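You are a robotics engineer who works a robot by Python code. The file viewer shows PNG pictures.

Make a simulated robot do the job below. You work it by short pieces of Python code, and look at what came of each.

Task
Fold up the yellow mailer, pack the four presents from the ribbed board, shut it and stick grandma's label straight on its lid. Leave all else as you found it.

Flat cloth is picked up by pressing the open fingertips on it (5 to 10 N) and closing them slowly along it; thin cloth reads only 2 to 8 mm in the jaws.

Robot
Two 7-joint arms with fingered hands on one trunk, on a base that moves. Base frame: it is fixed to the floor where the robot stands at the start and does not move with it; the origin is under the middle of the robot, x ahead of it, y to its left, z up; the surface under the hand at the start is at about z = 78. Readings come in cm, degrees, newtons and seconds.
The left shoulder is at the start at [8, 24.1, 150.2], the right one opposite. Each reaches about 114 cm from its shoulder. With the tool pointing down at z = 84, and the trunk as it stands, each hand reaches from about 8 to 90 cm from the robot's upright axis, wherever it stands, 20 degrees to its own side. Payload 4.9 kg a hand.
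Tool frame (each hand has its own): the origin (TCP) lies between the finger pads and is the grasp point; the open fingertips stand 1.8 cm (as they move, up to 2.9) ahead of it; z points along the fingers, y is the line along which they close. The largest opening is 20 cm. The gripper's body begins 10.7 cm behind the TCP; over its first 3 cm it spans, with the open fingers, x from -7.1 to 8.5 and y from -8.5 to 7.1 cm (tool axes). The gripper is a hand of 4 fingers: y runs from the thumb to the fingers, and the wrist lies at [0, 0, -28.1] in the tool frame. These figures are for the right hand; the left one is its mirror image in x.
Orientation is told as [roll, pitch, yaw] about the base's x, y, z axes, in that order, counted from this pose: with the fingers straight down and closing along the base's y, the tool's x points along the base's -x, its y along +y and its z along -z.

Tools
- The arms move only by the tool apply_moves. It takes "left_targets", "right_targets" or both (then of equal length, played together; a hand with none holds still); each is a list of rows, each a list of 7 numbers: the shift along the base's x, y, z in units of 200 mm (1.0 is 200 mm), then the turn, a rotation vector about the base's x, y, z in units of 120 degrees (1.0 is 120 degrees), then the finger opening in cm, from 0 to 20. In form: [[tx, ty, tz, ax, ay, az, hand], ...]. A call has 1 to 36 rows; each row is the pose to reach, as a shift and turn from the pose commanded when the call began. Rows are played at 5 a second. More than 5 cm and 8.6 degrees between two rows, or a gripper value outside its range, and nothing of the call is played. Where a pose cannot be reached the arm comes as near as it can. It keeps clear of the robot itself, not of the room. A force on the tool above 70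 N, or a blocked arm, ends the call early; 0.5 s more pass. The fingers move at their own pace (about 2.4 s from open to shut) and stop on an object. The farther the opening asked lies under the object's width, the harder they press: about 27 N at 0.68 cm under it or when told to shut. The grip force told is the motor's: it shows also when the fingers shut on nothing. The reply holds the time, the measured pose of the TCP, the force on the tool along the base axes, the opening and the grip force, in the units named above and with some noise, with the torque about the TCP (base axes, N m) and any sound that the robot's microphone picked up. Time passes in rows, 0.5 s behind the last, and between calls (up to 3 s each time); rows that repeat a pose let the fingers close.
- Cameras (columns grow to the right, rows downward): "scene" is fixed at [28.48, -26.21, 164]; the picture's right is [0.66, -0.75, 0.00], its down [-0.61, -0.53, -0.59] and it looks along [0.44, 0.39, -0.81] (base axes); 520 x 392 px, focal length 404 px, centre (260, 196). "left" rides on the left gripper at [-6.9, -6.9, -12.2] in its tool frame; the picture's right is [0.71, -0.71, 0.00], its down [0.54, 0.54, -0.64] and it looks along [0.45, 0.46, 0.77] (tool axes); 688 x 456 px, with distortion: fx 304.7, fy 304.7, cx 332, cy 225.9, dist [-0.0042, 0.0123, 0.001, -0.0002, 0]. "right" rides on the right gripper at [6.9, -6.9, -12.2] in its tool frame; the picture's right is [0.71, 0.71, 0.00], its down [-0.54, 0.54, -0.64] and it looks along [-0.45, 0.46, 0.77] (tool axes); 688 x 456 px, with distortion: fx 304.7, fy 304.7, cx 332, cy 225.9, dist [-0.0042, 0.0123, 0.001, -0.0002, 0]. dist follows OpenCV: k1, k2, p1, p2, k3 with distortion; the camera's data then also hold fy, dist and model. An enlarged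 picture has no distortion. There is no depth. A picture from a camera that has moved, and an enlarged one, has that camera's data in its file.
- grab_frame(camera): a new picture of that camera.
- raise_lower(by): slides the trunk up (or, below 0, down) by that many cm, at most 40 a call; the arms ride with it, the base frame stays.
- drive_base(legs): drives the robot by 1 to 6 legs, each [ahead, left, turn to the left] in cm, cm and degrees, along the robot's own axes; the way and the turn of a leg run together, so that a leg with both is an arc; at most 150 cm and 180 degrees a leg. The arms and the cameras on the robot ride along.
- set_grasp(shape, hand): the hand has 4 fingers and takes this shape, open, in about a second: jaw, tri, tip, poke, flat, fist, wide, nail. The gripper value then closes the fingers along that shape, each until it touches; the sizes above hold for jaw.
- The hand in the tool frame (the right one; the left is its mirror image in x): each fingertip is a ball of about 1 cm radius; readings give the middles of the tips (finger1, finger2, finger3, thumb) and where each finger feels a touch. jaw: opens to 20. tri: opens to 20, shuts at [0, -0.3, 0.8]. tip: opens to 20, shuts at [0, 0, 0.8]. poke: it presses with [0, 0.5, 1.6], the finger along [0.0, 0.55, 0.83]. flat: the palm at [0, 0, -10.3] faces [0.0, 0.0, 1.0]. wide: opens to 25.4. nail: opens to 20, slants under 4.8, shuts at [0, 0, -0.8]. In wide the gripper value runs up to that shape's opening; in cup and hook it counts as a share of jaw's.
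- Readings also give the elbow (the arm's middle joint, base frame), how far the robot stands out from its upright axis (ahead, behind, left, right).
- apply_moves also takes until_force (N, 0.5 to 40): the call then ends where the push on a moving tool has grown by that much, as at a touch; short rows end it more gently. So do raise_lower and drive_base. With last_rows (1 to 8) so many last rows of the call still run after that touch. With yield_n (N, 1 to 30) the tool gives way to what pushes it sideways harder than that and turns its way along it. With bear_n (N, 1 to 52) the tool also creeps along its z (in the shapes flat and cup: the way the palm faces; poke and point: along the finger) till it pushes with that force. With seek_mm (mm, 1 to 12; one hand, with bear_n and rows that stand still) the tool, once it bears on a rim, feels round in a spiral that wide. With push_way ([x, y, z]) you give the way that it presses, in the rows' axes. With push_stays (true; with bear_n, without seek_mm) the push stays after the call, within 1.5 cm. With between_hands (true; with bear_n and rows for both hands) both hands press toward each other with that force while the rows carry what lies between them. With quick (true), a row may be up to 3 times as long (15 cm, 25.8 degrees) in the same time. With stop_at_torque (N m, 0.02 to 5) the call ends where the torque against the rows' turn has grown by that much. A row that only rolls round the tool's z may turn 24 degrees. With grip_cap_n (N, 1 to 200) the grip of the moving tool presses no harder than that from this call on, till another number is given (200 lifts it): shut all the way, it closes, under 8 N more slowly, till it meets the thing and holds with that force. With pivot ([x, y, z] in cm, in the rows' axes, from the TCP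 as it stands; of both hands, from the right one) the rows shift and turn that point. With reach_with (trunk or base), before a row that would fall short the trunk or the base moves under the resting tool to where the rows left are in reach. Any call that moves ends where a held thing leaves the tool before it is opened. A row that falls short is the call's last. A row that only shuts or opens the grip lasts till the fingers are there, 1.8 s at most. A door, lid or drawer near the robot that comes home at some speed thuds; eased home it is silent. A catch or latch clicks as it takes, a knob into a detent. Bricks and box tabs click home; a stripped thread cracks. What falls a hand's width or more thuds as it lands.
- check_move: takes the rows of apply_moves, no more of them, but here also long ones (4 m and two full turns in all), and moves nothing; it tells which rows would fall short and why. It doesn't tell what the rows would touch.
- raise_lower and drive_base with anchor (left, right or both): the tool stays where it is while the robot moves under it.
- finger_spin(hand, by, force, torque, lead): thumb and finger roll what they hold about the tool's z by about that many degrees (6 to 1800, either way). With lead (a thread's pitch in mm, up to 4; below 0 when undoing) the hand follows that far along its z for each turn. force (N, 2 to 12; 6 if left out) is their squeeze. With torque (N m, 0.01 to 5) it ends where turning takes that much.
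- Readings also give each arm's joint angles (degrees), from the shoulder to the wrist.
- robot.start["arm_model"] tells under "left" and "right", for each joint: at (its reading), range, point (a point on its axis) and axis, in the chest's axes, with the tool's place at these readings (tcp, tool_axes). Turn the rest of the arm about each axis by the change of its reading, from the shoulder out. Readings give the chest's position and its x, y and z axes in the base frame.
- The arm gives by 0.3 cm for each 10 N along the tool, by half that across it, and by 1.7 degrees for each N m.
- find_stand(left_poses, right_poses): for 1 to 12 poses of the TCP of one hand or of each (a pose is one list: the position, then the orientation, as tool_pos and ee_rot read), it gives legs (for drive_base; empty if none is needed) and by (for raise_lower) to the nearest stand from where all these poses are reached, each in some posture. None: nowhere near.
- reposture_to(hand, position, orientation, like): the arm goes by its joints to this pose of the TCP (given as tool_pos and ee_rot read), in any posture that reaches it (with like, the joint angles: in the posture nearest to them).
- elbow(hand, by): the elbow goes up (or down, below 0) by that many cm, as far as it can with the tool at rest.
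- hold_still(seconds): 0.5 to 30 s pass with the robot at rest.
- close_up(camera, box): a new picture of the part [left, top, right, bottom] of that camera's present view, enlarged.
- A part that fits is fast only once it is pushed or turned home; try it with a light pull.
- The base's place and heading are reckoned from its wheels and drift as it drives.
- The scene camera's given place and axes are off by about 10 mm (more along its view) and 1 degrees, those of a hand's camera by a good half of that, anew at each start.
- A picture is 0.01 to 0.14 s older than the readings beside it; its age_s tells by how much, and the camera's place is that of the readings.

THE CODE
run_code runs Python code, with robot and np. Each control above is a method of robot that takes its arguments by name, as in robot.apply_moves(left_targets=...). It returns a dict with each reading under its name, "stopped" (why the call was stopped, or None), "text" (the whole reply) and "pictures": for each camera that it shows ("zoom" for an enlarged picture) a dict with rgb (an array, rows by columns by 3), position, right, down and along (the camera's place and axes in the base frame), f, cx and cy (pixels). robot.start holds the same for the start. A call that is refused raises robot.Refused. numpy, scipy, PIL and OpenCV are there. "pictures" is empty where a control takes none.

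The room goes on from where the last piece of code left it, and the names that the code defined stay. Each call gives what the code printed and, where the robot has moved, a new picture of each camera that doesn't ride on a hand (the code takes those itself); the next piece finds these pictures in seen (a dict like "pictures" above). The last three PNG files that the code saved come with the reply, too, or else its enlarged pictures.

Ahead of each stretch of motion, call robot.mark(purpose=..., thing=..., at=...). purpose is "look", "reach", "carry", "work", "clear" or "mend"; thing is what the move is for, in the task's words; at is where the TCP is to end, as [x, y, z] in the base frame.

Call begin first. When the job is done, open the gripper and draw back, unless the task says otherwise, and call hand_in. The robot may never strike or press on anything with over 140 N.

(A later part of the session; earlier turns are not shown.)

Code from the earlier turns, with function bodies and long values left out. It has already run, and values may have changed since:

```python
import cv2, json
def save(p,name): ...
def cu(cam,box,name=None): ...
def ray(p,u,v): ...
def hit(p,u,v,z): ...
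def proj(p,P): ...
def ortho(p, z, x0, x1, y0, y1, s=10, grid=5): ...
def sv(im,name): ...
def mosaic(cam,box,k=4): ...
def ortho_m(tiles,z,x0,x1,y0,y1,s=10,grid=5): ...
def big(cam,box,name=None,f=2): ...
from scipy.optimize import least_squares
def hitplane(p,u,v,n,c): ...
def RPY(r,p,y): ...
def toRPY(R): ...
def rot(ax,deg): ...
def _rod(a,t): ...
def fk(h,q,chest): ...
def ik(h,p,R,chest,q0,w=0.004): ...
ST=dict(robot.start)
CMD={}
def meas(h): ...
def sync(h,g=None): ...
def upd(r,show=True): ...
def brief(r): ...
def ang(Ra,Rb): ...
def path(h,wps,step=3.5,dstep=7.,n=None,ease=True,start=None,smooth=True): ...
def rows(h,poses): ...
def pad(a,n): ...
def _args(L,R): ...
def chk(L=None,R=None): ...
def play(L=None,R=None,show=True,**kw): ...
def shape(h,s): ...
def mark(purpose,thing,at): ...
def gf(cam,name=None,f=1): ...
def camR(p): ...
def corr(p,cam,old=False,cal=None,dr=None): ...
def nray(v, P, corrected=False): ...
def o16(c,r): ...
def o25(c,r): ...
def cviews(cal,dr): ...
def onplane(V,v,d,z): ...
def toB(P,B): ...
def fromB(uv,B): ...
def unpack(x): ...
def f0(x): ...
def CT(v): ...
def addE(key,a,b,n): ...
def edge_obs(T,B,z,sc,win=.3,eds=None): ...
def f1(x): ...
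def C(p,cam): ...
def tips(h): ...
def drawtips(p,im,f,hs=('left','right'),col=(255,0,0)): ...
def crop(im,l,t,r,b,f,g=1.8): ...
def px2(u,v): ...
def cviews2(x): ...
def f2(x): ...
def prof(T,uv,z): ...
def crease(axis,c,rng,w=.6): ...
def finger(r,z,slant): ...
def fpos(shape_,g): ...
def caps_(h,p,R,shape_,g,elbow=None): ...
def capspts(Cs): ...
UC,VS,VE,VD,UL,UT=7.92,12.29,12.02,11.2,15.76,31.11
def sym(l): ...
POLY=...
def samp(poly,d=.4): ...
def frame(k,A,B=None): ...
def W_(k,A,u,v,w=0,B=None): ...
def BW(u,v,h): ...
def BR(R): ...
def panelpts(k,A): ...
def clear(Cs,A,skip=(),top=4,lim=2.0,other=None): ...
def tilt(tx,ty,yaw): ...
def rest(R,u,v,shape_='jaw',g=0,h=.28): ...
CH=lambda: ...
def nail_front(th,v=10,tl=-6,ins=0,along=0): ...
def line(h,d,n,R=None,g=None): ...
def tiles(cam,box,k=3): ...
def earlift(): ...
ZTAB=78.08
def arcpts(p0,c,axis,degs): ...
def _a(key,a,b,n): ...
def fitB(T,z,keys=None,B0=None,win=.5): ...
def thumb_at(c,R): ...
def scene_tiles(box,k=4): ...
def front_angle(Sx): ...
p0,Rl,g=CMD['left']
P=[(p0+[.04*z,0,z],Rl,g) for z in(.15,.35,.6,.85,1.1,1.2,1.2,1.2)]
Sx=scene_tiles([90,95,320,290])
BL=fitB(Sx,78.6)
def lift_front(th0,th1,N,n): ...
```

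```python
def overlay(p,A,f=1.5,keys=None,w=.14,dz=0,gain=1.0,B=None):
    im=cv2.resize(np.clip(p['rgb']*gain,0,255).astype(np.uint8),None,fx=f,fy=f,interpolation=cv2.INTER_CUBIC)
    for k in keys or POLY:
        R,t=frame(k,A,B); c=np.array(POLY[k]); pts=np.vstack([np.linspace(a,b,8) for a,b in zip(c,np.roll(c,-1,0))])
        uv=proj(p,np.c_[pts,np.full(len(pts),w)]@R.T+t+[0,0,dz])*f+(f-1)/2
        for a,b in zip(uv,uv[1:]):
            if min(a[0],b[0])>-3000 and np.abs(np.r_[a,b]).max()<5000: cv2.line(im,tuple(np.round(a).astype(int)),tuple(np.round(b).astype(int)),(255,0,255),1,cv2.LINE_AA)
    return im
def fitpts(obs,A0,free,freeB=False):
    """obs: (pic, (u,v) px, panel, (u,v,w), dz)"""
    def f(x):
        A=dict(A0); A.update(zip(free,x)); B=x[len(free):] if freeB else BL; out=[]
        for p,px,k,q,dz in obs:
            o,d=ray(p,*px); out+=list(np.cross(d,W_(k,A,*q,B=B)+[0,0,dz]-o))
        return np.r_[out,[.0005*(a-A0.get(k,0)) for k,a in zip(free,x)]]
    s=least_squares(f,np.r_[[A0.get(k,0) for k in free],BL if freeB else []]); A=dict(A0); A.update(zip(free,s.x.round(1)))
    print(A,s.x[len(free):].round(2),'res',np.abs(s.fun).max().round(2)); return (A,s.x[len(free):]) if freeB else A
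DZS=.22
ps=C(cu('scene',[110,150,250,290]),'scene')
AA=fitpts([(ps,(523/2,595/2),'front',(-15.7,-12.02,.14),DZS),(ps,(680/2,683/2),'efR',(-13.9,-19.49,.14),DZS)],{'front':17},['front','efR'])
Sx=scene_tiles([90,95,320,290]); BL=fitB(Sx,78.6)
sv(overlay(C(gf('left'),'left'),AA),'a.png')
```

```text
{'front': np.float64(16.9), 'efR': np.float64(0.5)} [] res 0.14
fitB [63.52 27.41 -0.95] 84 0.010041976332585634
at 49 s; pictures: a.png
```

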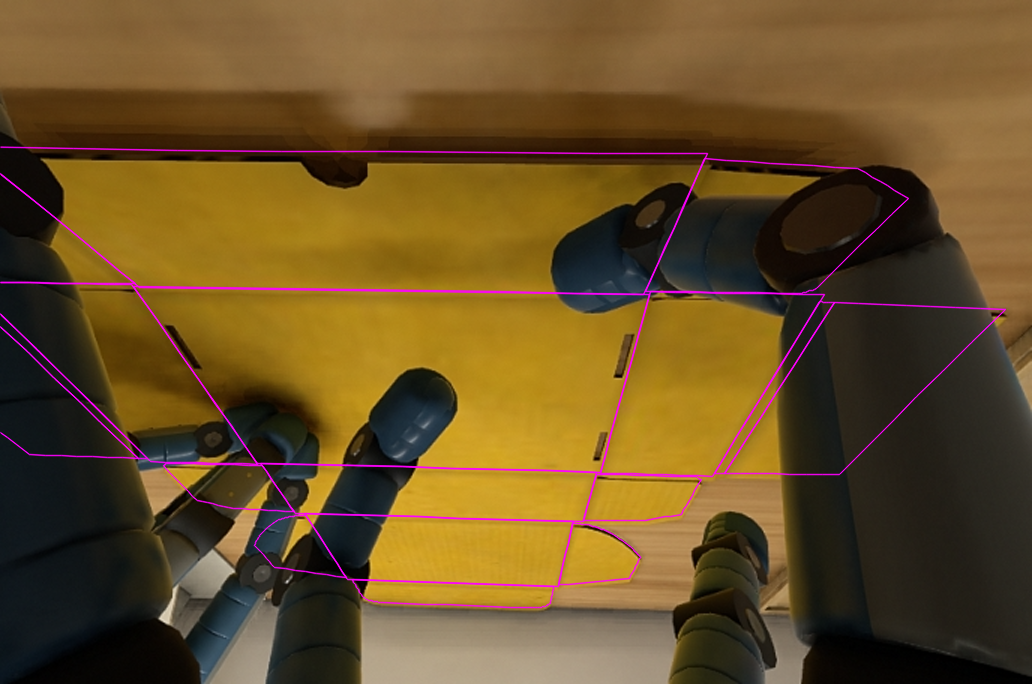

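```python
def cur_caps(h):
    p,R=meas(h); return caps_(h,p,R,ST[h+'_shape'],ST[h+'_opening'],ST[h+'_elbow'])
tc=np.array([0,-3.33,-.8])
Rf1=BR(rot('z',-45)@tilt(-15,0,-90))
def ballfront(th,s=6.6,v=5.5): return W_('front',{'front':th},-UC-s,v,-1.06)
cs=[BW(-15.7+.3-1.6,6,3.4),BW(-15.4-1.45,5.7,1.45),BW(-15.4-.6,5.5,1.25),ballfront(19,7.1),ballfront(24,6.7)]
print(np.round(cs,2))
P1=path('left',[(thumb_at(c,Rf1),Rf1,4.7) for c in cs],step=1.6,dstep=4,ease=False)
ths=list(np.linspace(24,116,11)[1:-1])+[112,116]
P2=[(thumb_at(ballfront(t),Rf1),Rf1,4.7) for t in ths]
oc=cur_caps('right')
for p,R,g in P1: print(clear(caps_('left',p,R,'nail',4.7),{'front':17.5},lim=.6,other=oc))
for (p,R,g),t in list(zip(P2,ths))[::2]: print(round(t),clear(caps_('left',p,R,'nail',4.7),{'front':t},lim=1,other=oc),clear(oc,{'front':t},skip=('floor','table')))
chk(P1+P2)
```

```text
[[46.62 33.69 81.48]
 [46.77 33.39 79.53]
 [47.61 33.18 79.33]
 [48.63 33.16 79.55]
 [49.14 33.15 80.  ]]
[]
[]
[]
[(0.5, 'd3', 'front')]
[(0.2, 'd3', 'front'), (0.2, 'd3', 'table'), (0.5, 'd1', 'front')]
[(-0.8, 'd3', 'front'), (-0.1, 'm3', 'front')]
33 [(-0.1, 'd3', 'front'), (0.7, 'm3', 'front')] []
52 [(-0.1, 'd3', 'front')] []
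70 [(-0.1, 'd3', 'front')] []
88 [(-0.1, 'd3', 'front')] []
107 [(-0.1, 'd3', 'front')] []
116 [(-0.1, 'd3', 'front')] []
check: every row is in reach
left fingertips at the last pose, as now bent (base frame): [[49.2, 20.5, 86.0], [62.3, 28.0, 86.0], [70.2, 40.9, 85.9], [57.4, 33.0, 84.1]]
at 49 s; pictures: scene
```

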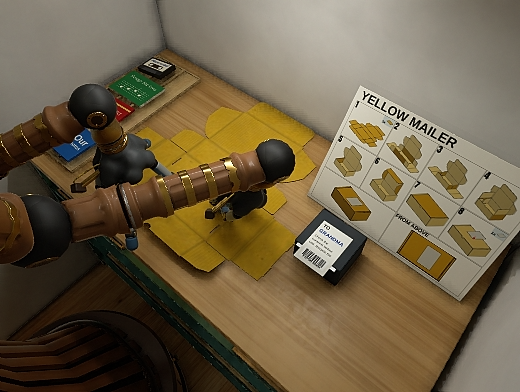

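```python
P1=path('left',[(thumb_at(c,Rf1),Rf1,4.7) for c in cs],step=1.3,dstep=4,ease=False)
mark('work','front wall of the yellow mailer',P2[-1][0])
r=play(P1+P2+[P2[-1]]*2); print(tips('left').round(2)[3],ST['left_fingertips'][3])
F=np.array(r['left_mean force']); c=tips('left')[3]-BW(-UC,5.5,.15); print('moment',np.cross(c/100,-F)[1])
sv(overlay(C(gf('left'),'left'),{'front':116}),'a.png'); sv(overlay(C(cu('scene',[110,130,290,290]),'scene'),{'front':116},2,dz=DZS),'b.png')
```

```text
t 52.9 stopped: None | left_mean force: [-3.53, 0.38, 0.06] / left_touch: [-, -, -, [0.61, -2.68, 0.26]] / right_mean force: [-1.56, -1.24, 25.16] / right_still pressing with: 24 / left joints allow a turn about the tool's z of: [150.0, -190.0]
   L [59.95, 30.4, 84.78] [14.9, -0.1, -135.7] F [-4.2, -0.2, 0.4] op 4.84 gf 0.0 q [-8, -2, -16, 106, 5, -91, -22] el [17, 52, 105]
   R [65.13, 18.71, 80.38] [19.4, 24.1, -40.8] F [-1.0, -0.9, 23.8] op 0.0 gf 27.4 q [-58, 26, 86, 85, 0, -104, -67] el [29, 20, 110]
[57.58 32.82 84.63] [0.0, -3.31, -0.73]
moment 0.22720976763932663
at 53 s; pictures: scene, a.png, b.png
```

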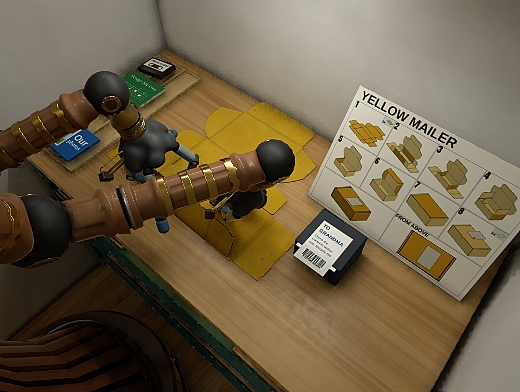

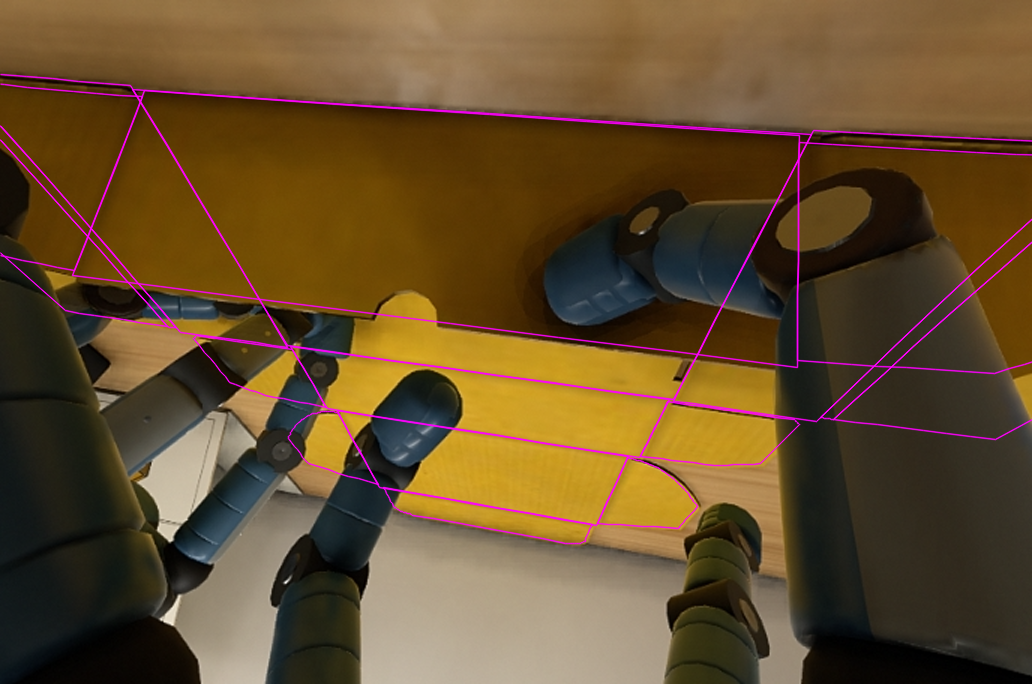

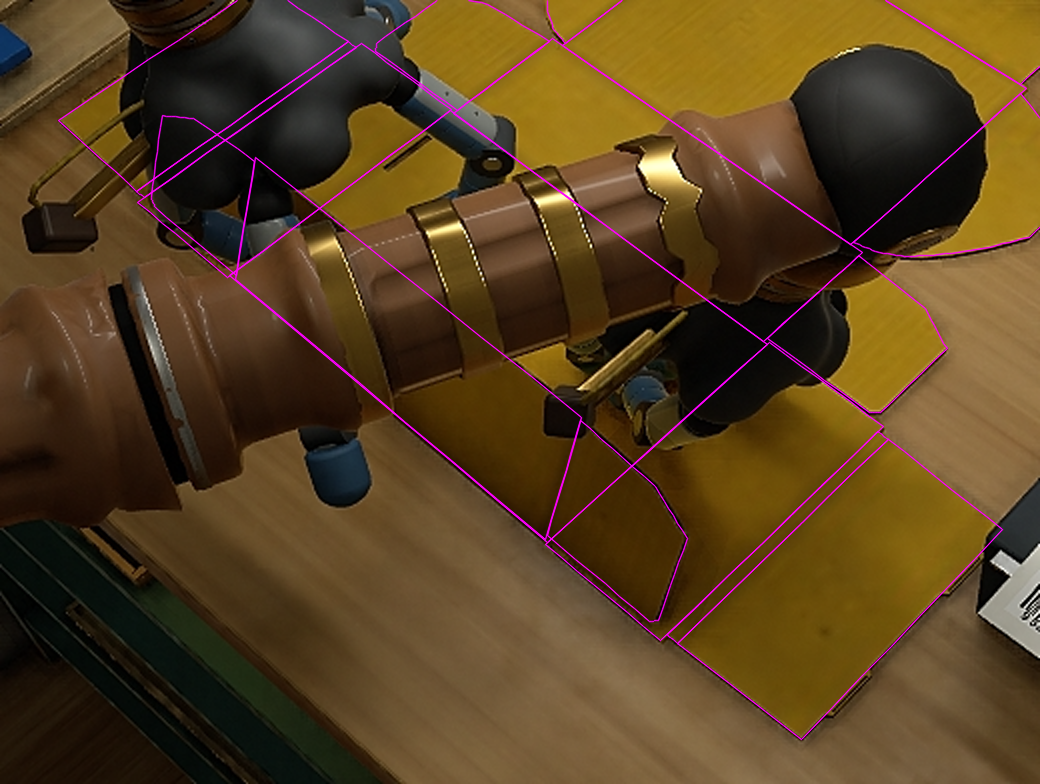

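```python
P=[(thumb_at(ballfront(t),Rf1),Rf1,4.7) for t in(110,100,90,84)]
mark('clear','front wall of the yellow mailer',P[-1][0])
r=play(P)
sv(overlay(C(gf('left'),'left'),{'front':92}),'a.png'); ps=C(cu('scene',[170,190,270,265]),'scene'); sv(overlay(ps,{'front':92},2,dz=DZS),'b.png')
```

```text
t 54.3 stopped: None | left_touch: [-, -, -, [0.64, -2.77, -0.59]] / right_still pressing with: 24 / left joints allow a turn about the tool's z of: [150.0, -190.0]
   L [56.14, 30.46, 84.73] [15.1, 0.1, -135.8] F [-0.3, -0.8, -0.1] op 4.85 gf 0.0 q [-8, -6, -17, 111, 4, -91, -22] el [13, 52, 106]
   R [65.13, 18.71, 80.38] [19.4, 24.1, -40.8] F [-1.6, -0.8, 24.6] op 0.0 gf 26.8 q [-58, 26, 86, 85, 0, -104, -67] el [29, 20, 110]
at 54 s; pictures: scene, a.png, b.png
```

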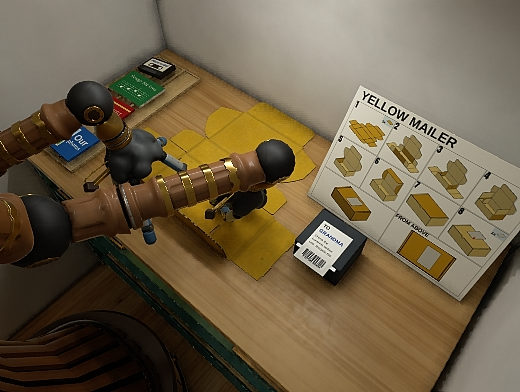

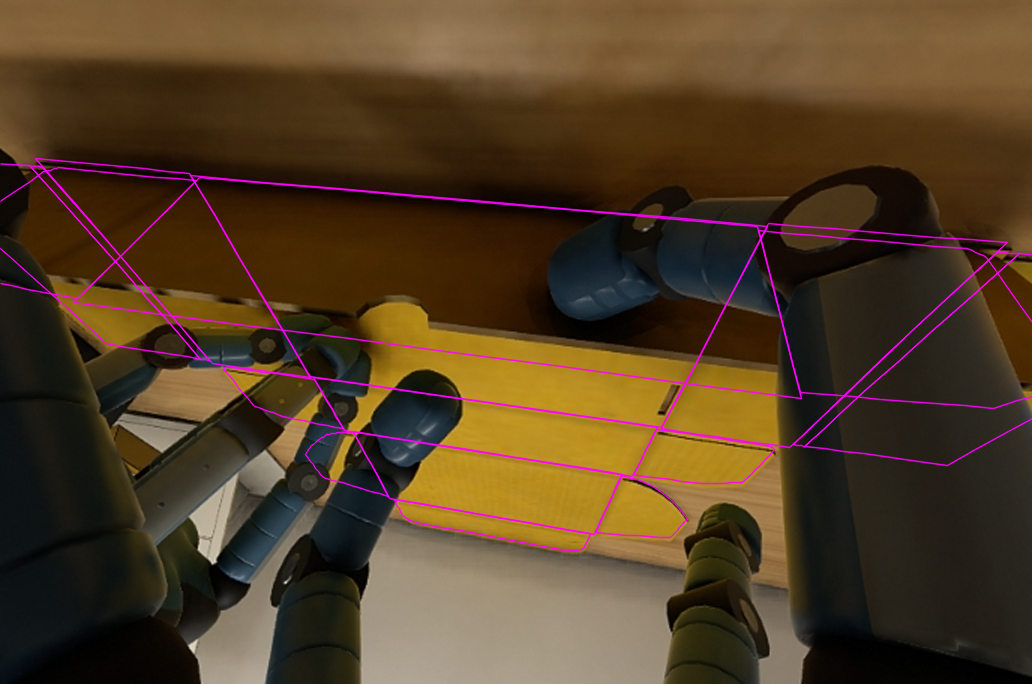

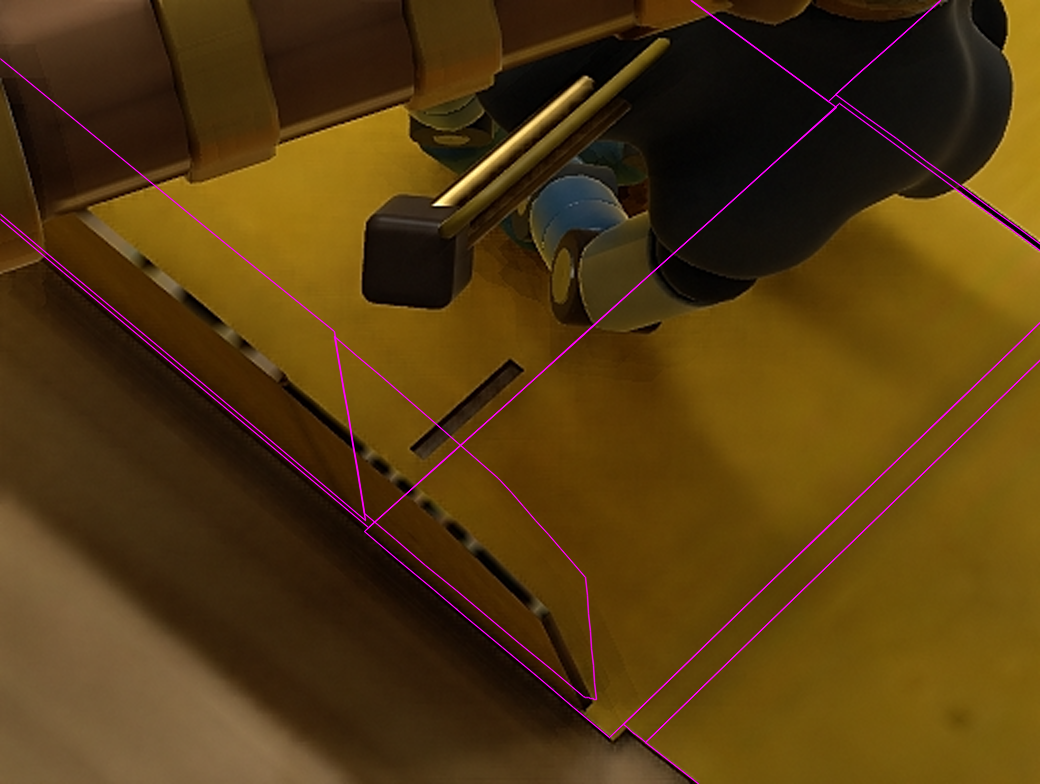

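```python
oc=cur_caps('right')
print(clear(oc,{'front':130},skip=('floor','table')),clear(caps_('left',thumb_at(ballfront(127),Rf1),Rf1,'nail',4.7),{'front':129},other=oc))
P=[(thumb_at(ballfront(t),Rf1),Rf1,4.7) for t in(94,106,117,124,126.5,126.5,126.5,126.5)]
mark('work','front wall of the yellow mailer',P[-1][0])
r=play(P); F=np.array(r['left_mean force']); c=tips('left')[3]-BW(-UC,5.5,.15); print('moment',np.cross(c/100,-F)[1])
ps1=C(cu('scene',[170,190,270,265]),'scene'); sv(overlay(ps1,{'front':128},2,dz=DZS),'a.png')
P=[(thumb_at(ballfront(t),Rf1),Rf1,4.7) for t in(119,108,96,86)]+[(thumb_at(ballfront(80,7.6),Rf1),Rf1,4.7)]
mark('clear','front wall of the yellow mailer',P[-1][0])
r=play(P)
ps=C(cu('scene',[170,190,270,265]),'scene'); sv(overlay(ps,{'front':90},2,dz=DZS),'b.png')
```

```text
[(0.9, 'p3', 'efR'), (1.1, 'm3', 'efR'), (1.5, 'p3', 'front'), (1.6, 'm3', 'front')] [(0.1, 'd3', 'front'), (1.9, 'm3', 'front')]
t 56.0 stopped: None | left_mean force: [-5.16, 0.43, 1.29] / left_touch: [-, -, -, [0.62, -2.93, 0.59]] / right_mean force: [-0.88, -1.13, 24.19] / right_still pressing with: 24 / left joints allow a turn about the tool's z of: [150.0, -190.0]
   L [60.82, 30.31, 84.22] [14.7, 0.0, -135.7] F [-5.1, 0.6, 1.4] op 4.88 gf 0.0 q [-8, -1, -16, 105, 5, -90, -22] el [18, 51, 106]
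   R [65.13, 18.71, 80.37] [19.5, 24.0, -40.7] F [-0.9, -1.6, 24.9] op 0.0 gf 27.0 q [-58, 26, 86, 85, 0, -104, -67] el [29, 20, 110]
moment 0.3240480775183492
t 57.6 stopped: None | right_still pressing with: 24 / left joints allow a turn about the tool's z of: [150.0, -200.0]
   L [55.73, 30.7, 85.65] [15.0, 0.2, -135.8] F [0.4, -0.7, 0.0] op 4.82 gf 0.0 q [-8, -7, -17, 113, 3, -92, -21] el [13, 52, 105]
   R [65.13, 18.71, 80.37] [19.5, 24.0, -40.9] F [-1.5, -0.2, 24.3] op 0.0 gf 27.3 q [-58, 26, 86, 85, 0, -104, -67] el [29, 20, 110]
at 58 s; pictures: scene, a.png, b.png
```

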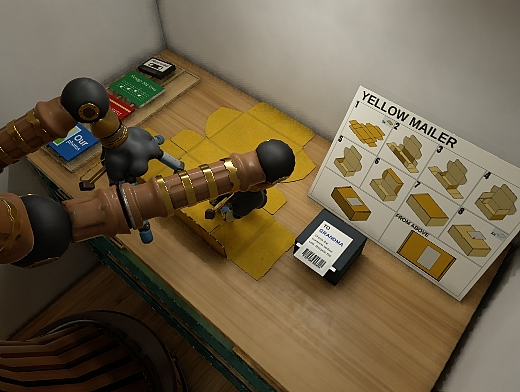

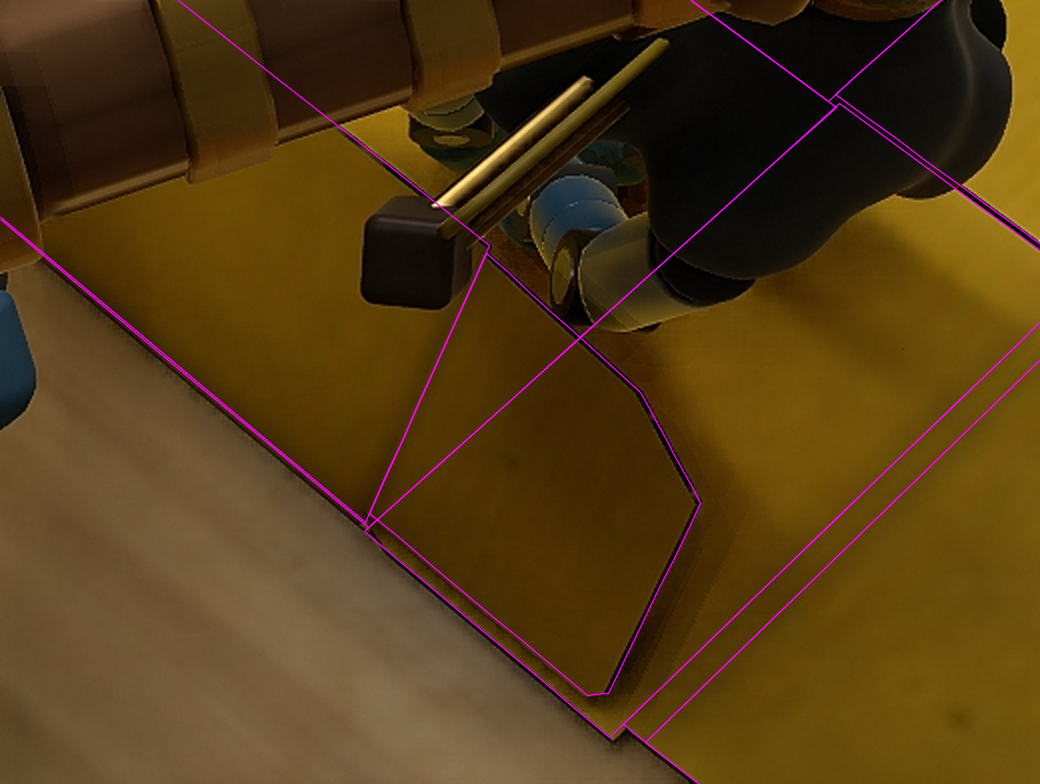

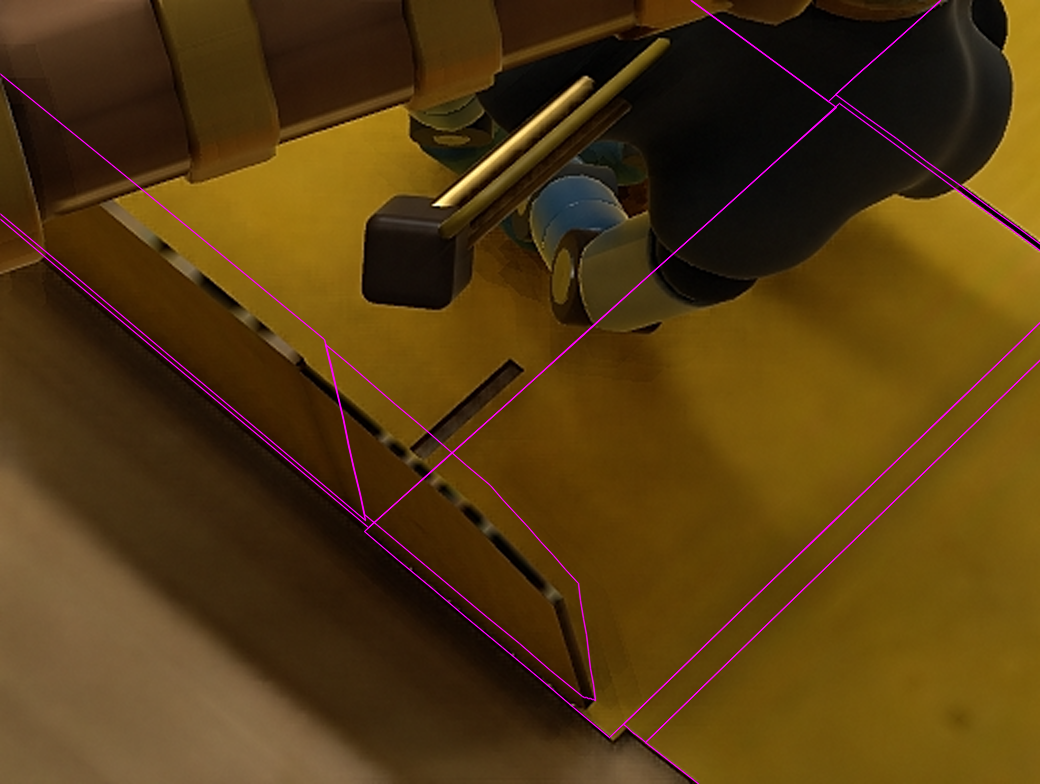

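```python
A_=fitpts([(ps,(297/2,364/2),'front',(-15.7,-12.02,-.14),DZS)],{'front':85},['front'])
P=[(thumb_at(ballfront(t,s_),Rf1),Rf1,4.7) for t,s_ in((86,6.8),(100,6.6),(114,6.6),(125,6.6),(131,6.6),(132.5,6.6),(132.5,6.6),(132.5,6.6),(132.5,6.6))]
mark('work','front wall of the yellow mailer',P[-1][0])
r=play(P); F=np.array(r['left_mean force']); c=tips('left')[3]-BW(-UC,5.5,.15); print('moment',np.cross(c/100,-F)[1])
ps1=C(cu('scene',[170,190,270,265]),'scene'); sv(overlay(ps1,{'front':134},2,dz=DZS),'a.png')
P=[(thumb_at(ballfront(t),Rf1),Rf1,4.7) for t in(125,113,100,89)]+[(thumb_at(ballfront(84,7.8),Rf1),Rf1,4.7)]
mark('clear','front wall of the yellow mailer',P[-1][0])
r=play(P)
ps=C(cu('scene',[170,190,270,265]),'scene'); sv(overlay(ps,{'front':90},2,dz=DZS),'b.png')
```

```text
{'front': np.float64(86.0)} [] res 0.03
t 59.8 stopped: None | left_mean force: [-4.24, 0.26, 0.91] / left_touch: [-, -, -, [0.51, -2.82, 0.19]] / right_mean force: [-0.96, -1.07, 24.18] / right_still pressing with: 24 / left joints allow a turn about the tool's z of: [150.0, -190.0]
   L [61.75, 30.53, 84.0] [14.7, 0.1, -135.8] F [-4.9, 0.1, 1.7] op 4.81 gf 0.2 q [-8, 0, -16, 103, 6, -90, -22] el [19, 52, 106]
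   R [65.13, 18.71, 80.37] [19.5, 24.0, -40.9] F [-1.5, -2.1, 24.5] op 0.0 gf 26.9 q [-58, 26, 86, 85, 0, -104, -67] el [29, 20, 110]
moment 0.27638746887257626
t 61.3 stopped: None | right_still pressing with: 24 / left joints allow a turn about the tool's z of: [150.0, -190.0]
   L [56.04, 30.66, 86.06] [15.0, 0.2, -135.9] F [-0.2, -0.7, -0.1] op 4.82 gf 0.1 q [-8, -6, -16, 113, 4, -93, -22] el [13, 52, 105]
   R [65.13, 18.71, 80.37] [19.5, 24.0, -40.9] F [-1.1, -0.2, 25.8] op 0.0 gf 26.5 q [-58, 26, 86, 85, 0, -104, -67] el [29, 20, 110]
at 61 s; pictures: scene, a.png, b.png
```

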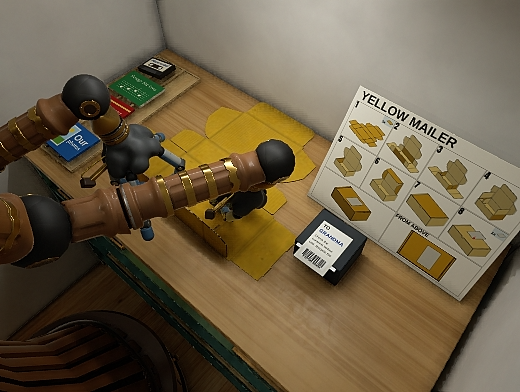

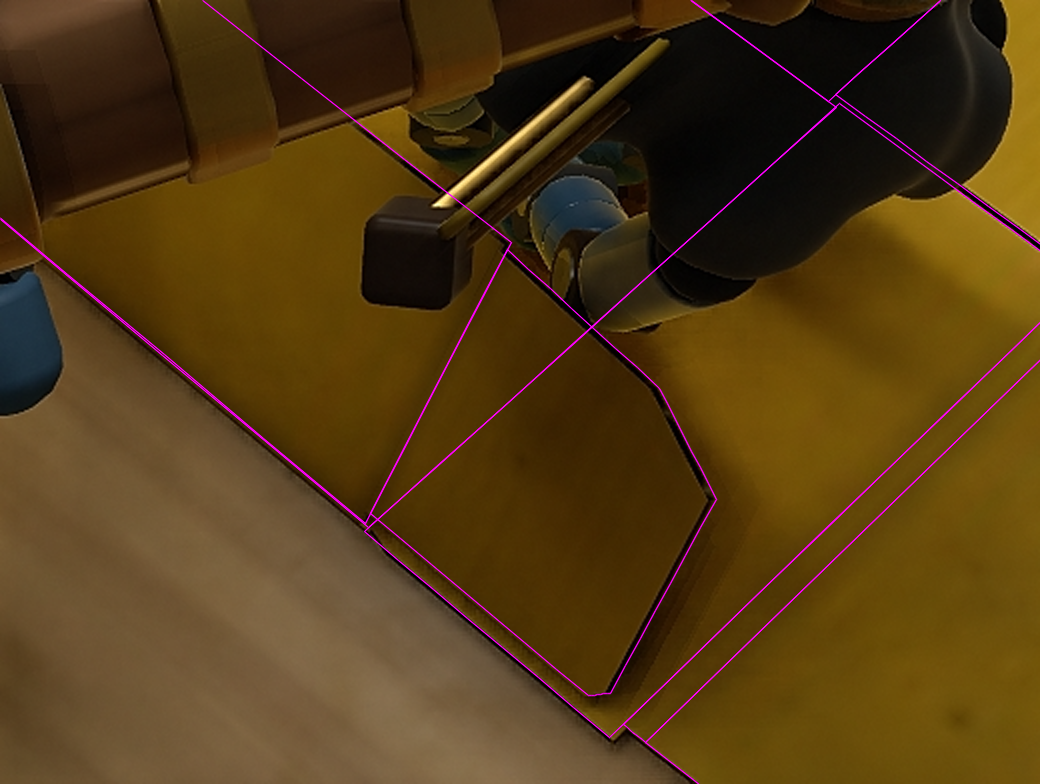

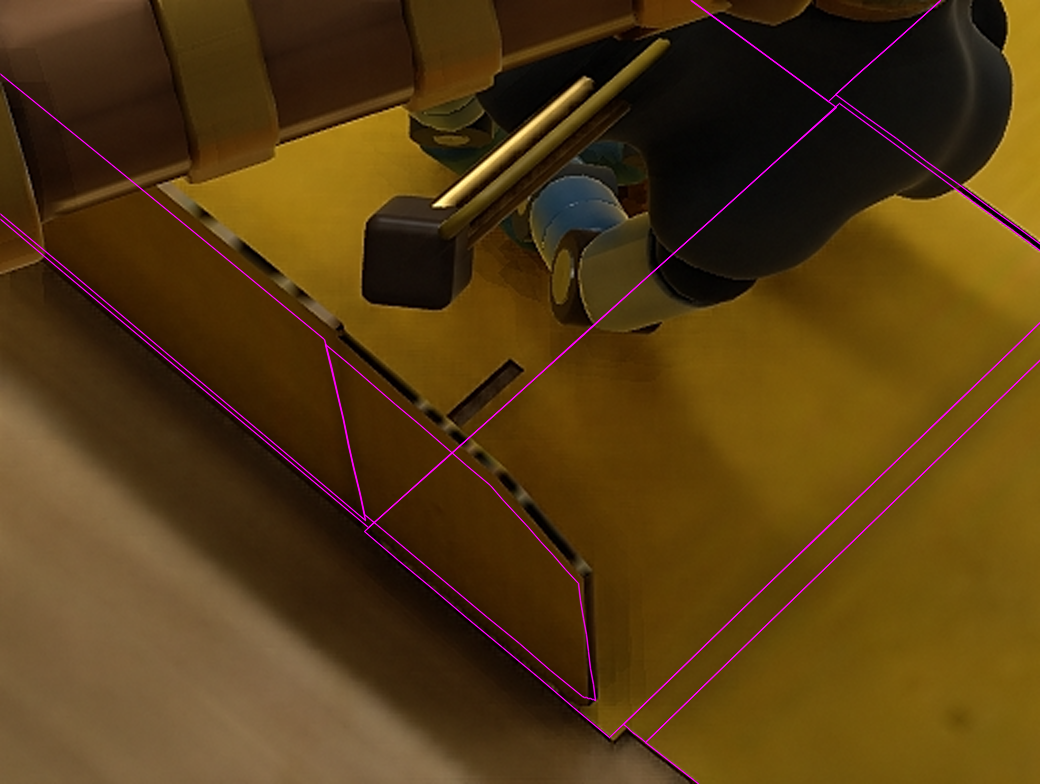

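```python
AA=fitpts([(ps,(338/2,331/2),'front',(-15.7,-12.02,-.14),DZS)],{'front':90},['front'])
T=tiles('left',[0,0,688,200],2)
sv(ortho_m(T,ZTAB,36,56,10,50,25,grid=1),'a.png')
sv(ortho_m(scene_tiles([150,230,330,392]),ZTAB+DZS,34,54,-15,25,25,grid=1),'b.png')
def restg(R,u,v,g,h=.28):
    f=fpos('jaw',g)[0][3]; T_=np.array([[f[0],0,f[1]],[0,f[0],f[1]],[-f[0],0,f[1]],[0,-f[0],f[1]]])@R.T; i=np.argsort(T_[:,2])[:2]
    return BW(u,v,h+.92)-np.r_[T_[i,:2].mean(0),T_[:,2].min()]
Aend={'front':93.5,'back':130,'lid':12}
res=[]
for yaw in(-45,-135):
 for g in(0,2.5):
  for ty in(-50,-58,-65):
   for u in(-3,-2):
    for tx in(0,-12):
     R=BR(rot('x',-ty)@rot('z',0.001)@RPY(0,0,yaw)); R=rot('z',tx+.001)@R; p=restg(R,u,-10.8,g)
     c=clear(caps_('right',p,R,'jaw',g),Aend,skip=('floor','table'),top=9); c=[x for x in c if not(x[1][0]=='d' and x[2]=='soR')]
     res.append((c[0][0],yaw,g,ty,u,tx,c[:3]))
for x in sorted(res,reverse=True)[:10]: print(x)
```

```text
{'front': np.float64(94.6)} [] res 0.07
(-1.0, -45, 0, -65, -3, 0, [(-1.0, 'p1', 'dR'), (-0.2, 'm1', 'dR'), (-0.1, 'p0', 'efR')])
(-1.0, -135, 0, -65, -3, 0, [(-1.0, 'p0', 'dR'), (-0.2, 'm0', 'dR'), (-0.1, 'p3', 'efR')])
(-1.1, -45, 2.5, -58, -2, 0, [(-1.1, 'm1', 'dR'), (-0.9, 'p0', 'dR'), (-0.4, 'k0', 'dR')])
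(-1.1, -45, 2.5, -58, -3, 0, [(-1.1, 'm1', 'dR'), (-0.7, 'p1', 'dR'), (-0.4, 'p3', 'efR')])
(-1.1, -45, 2.5, -65, -2, 0, [(-1.1, 'm1', 'dR'), (-0.4, 'p1', 'dR'), (0.3, 'p0', 'dR')])
(-1.1, -45, 2.5, -65, -3, 0, [(-1.1, 'm1', 'dR'), (-1.0, 'p1', 'dR'), (-0.4, 'p3', 'efR')])
(-1.1, -45, 0, -65, -2, 0, [(-1.1, 'p1', 'dR'), (-0.8, 'm1', 'dR'), (0.1, 'p2', 'soR')])
(-1.1, -45, 0, -65, -2, -12, [(-1.1, 'p3', 'efR'), (-0.7, 'p1', 'dR'), (-0.3, 'm1', 'dR')])
(-1.1, -135, 2.5, -58, -2, 0, [(-1.1, 'm0', 'dR'), (-0.9, 'p3', 'dR'), (-0.4, 'k3', 'dR')])
(-1.1, -135, 2.5, -58, -3, 0, [(-1.1, 'm0', 'dR'), (-0.7, 'p0', 'dR'), (-0.4, 'p2', 'efR')])
at 61 s; pictures: a.png, b.png
```

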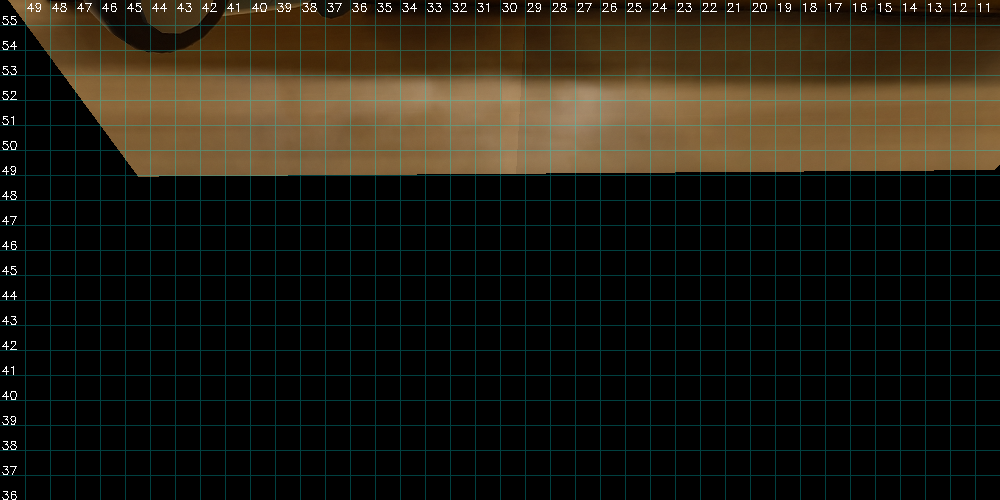

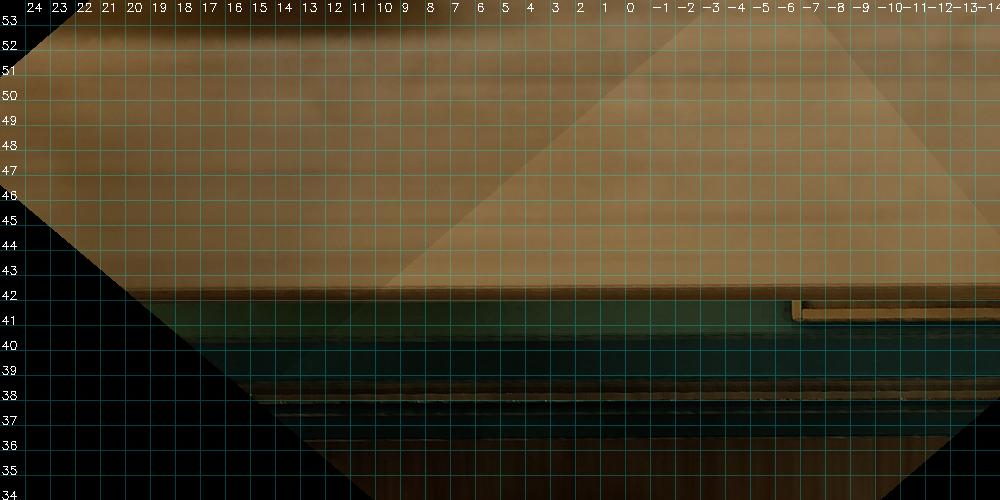

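```python
AA={'front':94.6}
def holdR(ty): return rot('x',ty)@RPY(0,0,-45)
def axisR(az,el,yaw):
    """wrist direction: azimuth from +x toward +y, elevation"""
    a=np.array([np.cos(np.radians(el))*np.cos(np.radians(az)),np.cos(np.radians(el))*np.sin(np.radians(az)),np.sin(np.radians(el))])
    return rot('z',az-90+1e-9)@rot('x',-(90-el))@RPY(0,0,yaw)
def simik(h,P,q=None,ch=None,every=1):
    q=np.array(ST[h+'_joint angles']) if q is None else q; ch=CH() if ch is None else ch; out=[]
    for i,(p,R,g) in enumerate(P):
        q,e=ik(h,p,R,ch,q); out.append((q.copy(),e,fk(h,q,ch)[2][3]))
    for i in list(range(0,len(P),every))+[len(P)-1]: print('  ',i,P[i][0].round(1),out[i][0].round().astype(int),round(out[i][1],1),out[i][2].round())
    return out
R1=holdR(48); p1=restg(R1,-2.2,-10.7,2.5); R2=holdR(58); p2=restg(R2,-2.2,-10.7,2.5); D=BW(-2.2,-10.7,0)[0]-42.1; print(p1,p2,D)
PR=path('right',[(CMD['right'][0]+[-1,-.7,1.3],None,None),(p1+[0,0,.7],R1,2.5),(p2-[D,0,0],R2,2.5)])
oR=simik('right',PR,every=3)
for p,R,g in PR[:9:2]: print(clear(caps_('right',p,R,'jaw',g),AA,skip=('floor','table'),top=2))
BL0=BL.copy(); BL=BL0+[-D+3.2,0,0]
def lidpose(th,phi,u,v,off,az,el,yaw=-45):
    R=axisR(az,el,yaw); c=W_('lid',{'back':th,'lid':phi},u,v,-.14-off); return c-R@np.array([0,0,.8]),R,0
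plan=[(7,0,33.4,9,2.9,90,33),(22,14,33.4,9,2.8,90,35),(45,15,33.4,9,2.5,88,38),(70,15,33.4,9,2.1,84,40),(90,15,33,9,1.7,78,42),(105,14,30,9,1.55,74,42),(118,12,26,9,1.5,74,42),(129,10,23,9,1.5,74,42)]
PL=[lidpose(*a) for a in plan]
st=path('left',[PL[0]],n=6); oL=simik('left',st+PL,every=1)[6:]
oc=caps_('right',p2-[D-3.2,0,0],R2,'jaw',2.5,oR[-1][2])
for a,(p,R,g),o in zip(plan,PL,oL):
    A={'front':94.6,'back':a[0],'lid':a[1]}
    print(a[0],clear(caps_('left',p,R,'jaw',0,o[2]),A,other=oc,top=3),'|',clear(oc,A,skip=('floor','table','soR'),top=2))
BL=BL0.copy()
```

```text
[61.140231   16.86114864 81.31965977] [61.140231   16.50525744 81.30819532] 19.040231000374874
   0 [64.  18.1 81.8] [ -60   26   87   87    1 -106  -67] 0.0 [ 28.  20. 110.]
   3 [61.5 16.9 82. ] [ -60   25   97   86   14 -110  -75] 0.0 [ 27.  19. 110.]
   6 [54.7 16.6 81.9] [ -73   24  115   91   20 -115  -79] 0.0 [ 23.  19. 109.]
   9 [45.2 16.5 81.5] [-107   21  146   98   35 -115  -76] 0.2 [ 13.  17. 107.]
   10 [42.1 16.5 81.3] [-106   23  147   98   32 -115  -80] 2.2 [ 13.  19. 108.]
[]
[(1.6, 'd2', 'soR'), (1.6, 'd3', 'soR')]
[(-1.0, 'p3', 'efR'), (-0.6, 'm3', 'efR')]
[(-0.8, 'm1', 'front'), (-0.7, 'd1', 'front')]
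[]
   0 [59.7 31.4 85. ] [ -5   0 -13 104  13 -95 -14] 0.0 [ 19.  52. 106.]
   1 [63.9 32.4 83.8] [ -3   7  -9  93  23 -96  -5] 0.0 [ 24.  52. 107.]
   2 [68.8 33.6 82.4] [ -2  14  -4  78  33 -94   4] 0.0 [ 30.  52. 108.]
   3 [73.7 34.7 81. ] [ -1  23   2  60  41 -91  11] 0.0 [ 36.  53. 111.]
   4 [77.9 35.7 79.8] [  1  32   7  39  46 -85  14] 0.0 [ 42.  54. 115.]
   5 [81.4 36.5 78.8] [  5  44  10  11  50 -76  12] 1.0 [ 49.  56. 122.]
   6 [81.4 36.5 78.8] [  5  45  10  11  50 -76  12] 1.0 [ 49.  56. 122.]
   7 [79.  36.5 89.6] [  1  27   9  60  50 -95  37] 0.0 [ 38.  54. 112.]
   8 [72.4 36.6 98.2] [  -1   18    9   86   51 -107   51] 0.0 [ 33.  53. 109.]
   9 [ 62.3  36.8 103.5] [   8    9   -2  107   56 -115   59] 0.0 [ 26.  54. 107.]
   10 [ 53.2  36.9 103.7] [ -94  -16   89  118   69 -106   66] 0.0 [ 20.  65. 108.]
   11 [48.5 37.  99.6] [-81 -23  70 119  72 -99  62] 0.0 [ 16.  70. 109.]
   12 [46.9 37.  94.6] [-76 -26  61 115  71 -92  57] 0.0 [ 14.  71. 109.]
   13 [46.6 37.  90.9] [-75 -27  58 111  70 -89  53] 0.0 [ 13.  71. 110.]
   13 [46.6 37.  90.9] [-75 -27  58 111  70 -89  53] 0.0 [ 13.  71. 110.]
7 [(-1.4, 'd1', 'table'), (-0.9, 'm3', 'tuck'), (-0.7, 'm0', 'tuck')] | [(0.4, 'p3', 'efR'), (0.6, 'p0', 'efR')]
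22 [(-1.0, 'm3', 'tuck'), (-0.7, 'd3', 'tuck'), (-0.1, 'm0', 'tuck')] | [(0.4, 'p3', 'efR'), (0.6, 'p0', 'efR')]
45 [(-1.0, 'm3', 'tuck'), (-0.5, 'd3', 'tuck'), (0.5, 'd2', 'tuck')] | [(0.4, 'p3', 'efR'), (0.6, 'p0', 'efR')]
70 [(-0.5, 'm3', 'tuck'), (0.1, 'd3', 'tuck'), (0.4, 'd2', 'tuck')] | [(0.4, 'p3', 'efR'), (0.6, 'p0', 'efR')]
90 [(-0.1, 'd2', 'tuck'), (0.1, 'd3', 'tuck'), (0.5, 'm3', 'tuck')] | [(0.4, 'p3', 'efR'), (0.6, 'p0', 'efR')]
105 [(-0.2, 'd2', 'lid'), (0.1, 'd3', 'lid'), (0.1, 'd3', 'tuck')] | [(-0.1, 'k1', 'dR'), (-0.1, 'p1', 'dR')]
118 [(-0.3, 'd2', 'lid'), (0.2, 'd3', 'lid'), (0.4, 'd2', 'dL')] | [(-1.3, 'p1', 'dR'), (-0.2, 'm1', 'dR')]
129 [(-0.3, 'd2', 'lid'), (0.3, 'd3', 'lid'), (0.5, 'd2', 'dL')] | [(-1.2, 'm1', 'dR'), (-0.5, 'p1', 'dR')]
at 61 s; pictures: none, as the robot has not moved
```

```python
R3_=rot('y',-11)@R2; piv=np.array([42.3,16.5,ZTAB]); p3=piv+rot('y',-11)@(p2-[D,0,0]-piv)
PR=path('right',[(CMD['right'][0]+[-1,-.7,1.3],None,None),(p1+[0,0,.7],R1,2.5),(p2-[D,0,0],R2,2.5),(p3,R3_,2.5)],step=2.5,dstep=5)
print(len(PR)); r=robot.check_move(right_targets=rows('right',PR)); print(r['text'])
PLs=path('left',PL,step=5,dstep=8,ease=False); print(len(PLs)); r=robot.check_move(left_targets=rows('left',PLs)); print(r['text'])
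for q0 in([-20,0,10,100,50,-80,-50],[10,0,-20,100,60,-70,-50]):
    for p,R in((p1,R1),(p2-[D,0,0],R2),(p3,R3_)):
        q,e=ik('right',p,R,CH(),np.array(q0,float)); print(q.round(),round(e,1),fk('right',q,CH())[2][3].round())
```

```text
18
every row is in reach
right fingertips at the last pose, as now bent (base frame): [[40.9, 17.6, 80.4], [42.1, 17.9, 80.6], [42.3, 17.0, 79.6], [41.0, 16.8, 79.3]]
25
left hand would fall short: row 12, 13 (row 12: the arm is stretched; short by 0.3 cm and 5.0 degrees; another posture of the arm reaches the last pose; with reach_with the robot looks for a place from which the rows are in reach)
left fingertips at the last pose, as now bent (base frame): [[54.8, 28.4, 99.3], [49.3, 38.3, 89.6], [38.8, 47.0, 84.1], [44.0, 36.6, 93.1]]
[ -8.   3.  20.  85.  46. -97. -55.] 0.0 [ 21.   4. 106.]
[-12. -21.  22. 100.  64. -94. -59.] 0.0 [  3.   1. 107.]
[-11. -25.  21. 102.  67. -87. -70.] 0.0 [ -0.   0. 108.]
[ 21.   3. -11.  85.  48. -96. -54.] 0.0 [ 21.   3. 106.]
[  14.  -19.    6.  100.   56. -102.  -64.] 0.0 [  5.   7. 107.]
[ 13. -23.   8. 102.  59. -96. -74.] 0.0 [  2.   7. 107.]
at 61 s; pictures: scene
```

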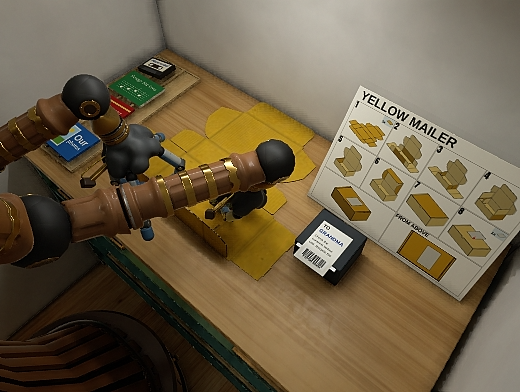

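```python
pL=CMD['left'][0]; Rm=axisR(90,68,-135)
L=path('left',[(pL+[-.3,1,4.5],None,None),([62,46,93],Rm,4.7)],step=3.2)
for p,R,g in L[::2]: print(clear(caps_('left',p,R,'nail',4.7),AA,other=cur_caps('right'),top=2))
mark('clear','front wall of the yellow mailer',L[-1][0])
play(L)
shape('left','jaw')
Rw=axisR(90,45,-135)
L=path('left',[([70,50,87],Rw,0)],n=12)
R=path('right',[(CMD['right'][0]+[-.8,-.5,1.2],None,0),(p1+[0,0,.5],R1,2.5)],n=9)
mark('reach','yellow mailer',p1)
play(L,R); print(tips('right').round(2))
gf('right','a.png',1.5)
```

```text
[]
[]
[]
[]
t 64.1 stopped: None | right_still pressing with: 24 / left joints allow a turn about the tool's z of: [130.0, -210.0]
   L [61.71, 45.76, 93.23] [16.1, -15.4, -136.9] F [0.6, 0.2, -0.7] op 4.82 gf 0.2 q [5, 4, -2, 110, 24, -114, -38] el [22, 54, 106]
   R [65.13, 18.71, 80.37] [19.5, 23.9, -40.9] F [-1.3, -1.5, 24.3] op 0.0 gf 27.3 q [-59, 26, 86, 85, 0, -104, -67] el [29, 20, 110]
t 65.0 stopped: None | right_still pressing with: 24
   L [61.72, 45.77, 93.23] [16.1, -15.4, -136.9] F [0.4, 0.1, 0.1] op 19.08 gf 0.1 q [5, 4, -2, 110, 24, -114, -38] el [22, 54, 106]
   R [65.13, 18.71, 80.37] [19.5, 23.9, -40.9] F [-2.3, -1.3, 23.7] op 0.0 gf 27.2 q [-59, 26, 86, 85, 0, -104, -67] el [29, 20, 110]
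[[-11.18, 0.01, 0.77], [-0.03, 10.76, 0.88], [11.15, -0.03, 0.73], [-0.05, -10.64, 0.84]]
t 68.0 stopped: None | right_touch: [-, -, [-2.92, -0.53, 1.38], [-0.63, -2.29, 1.9]] / left joints allow a turn about the tool's z of: [120.0, -230.0] / right joints allow a turn about the tool's z of: [300.0, -110.0]
   L [69.96, 50.08, 87.03] [35.3, -30.1, -144.7] F [-0.5, -0.3, -0.2] op 4.2 gf 0.1 q [12, 16, 5, 79, 43, -106, -55] el [30, 57, 108]
   R [61.14, 16.86, 81.04] [37.9, 31.6, -33.8] F [1.5, 0.6, 4.3] op 2.66 gf 0.1 q [-61, 24, 100, 87, 16, -110, -76] el [27, 18, 109]
[[59.56 18.46 81.7 ]
 [62.75 18.52 81.63]
 [62.68 16.43 79.31]
 [59.58 16.35 79.42]]
at 68 s; pictures: scene, a.png
```

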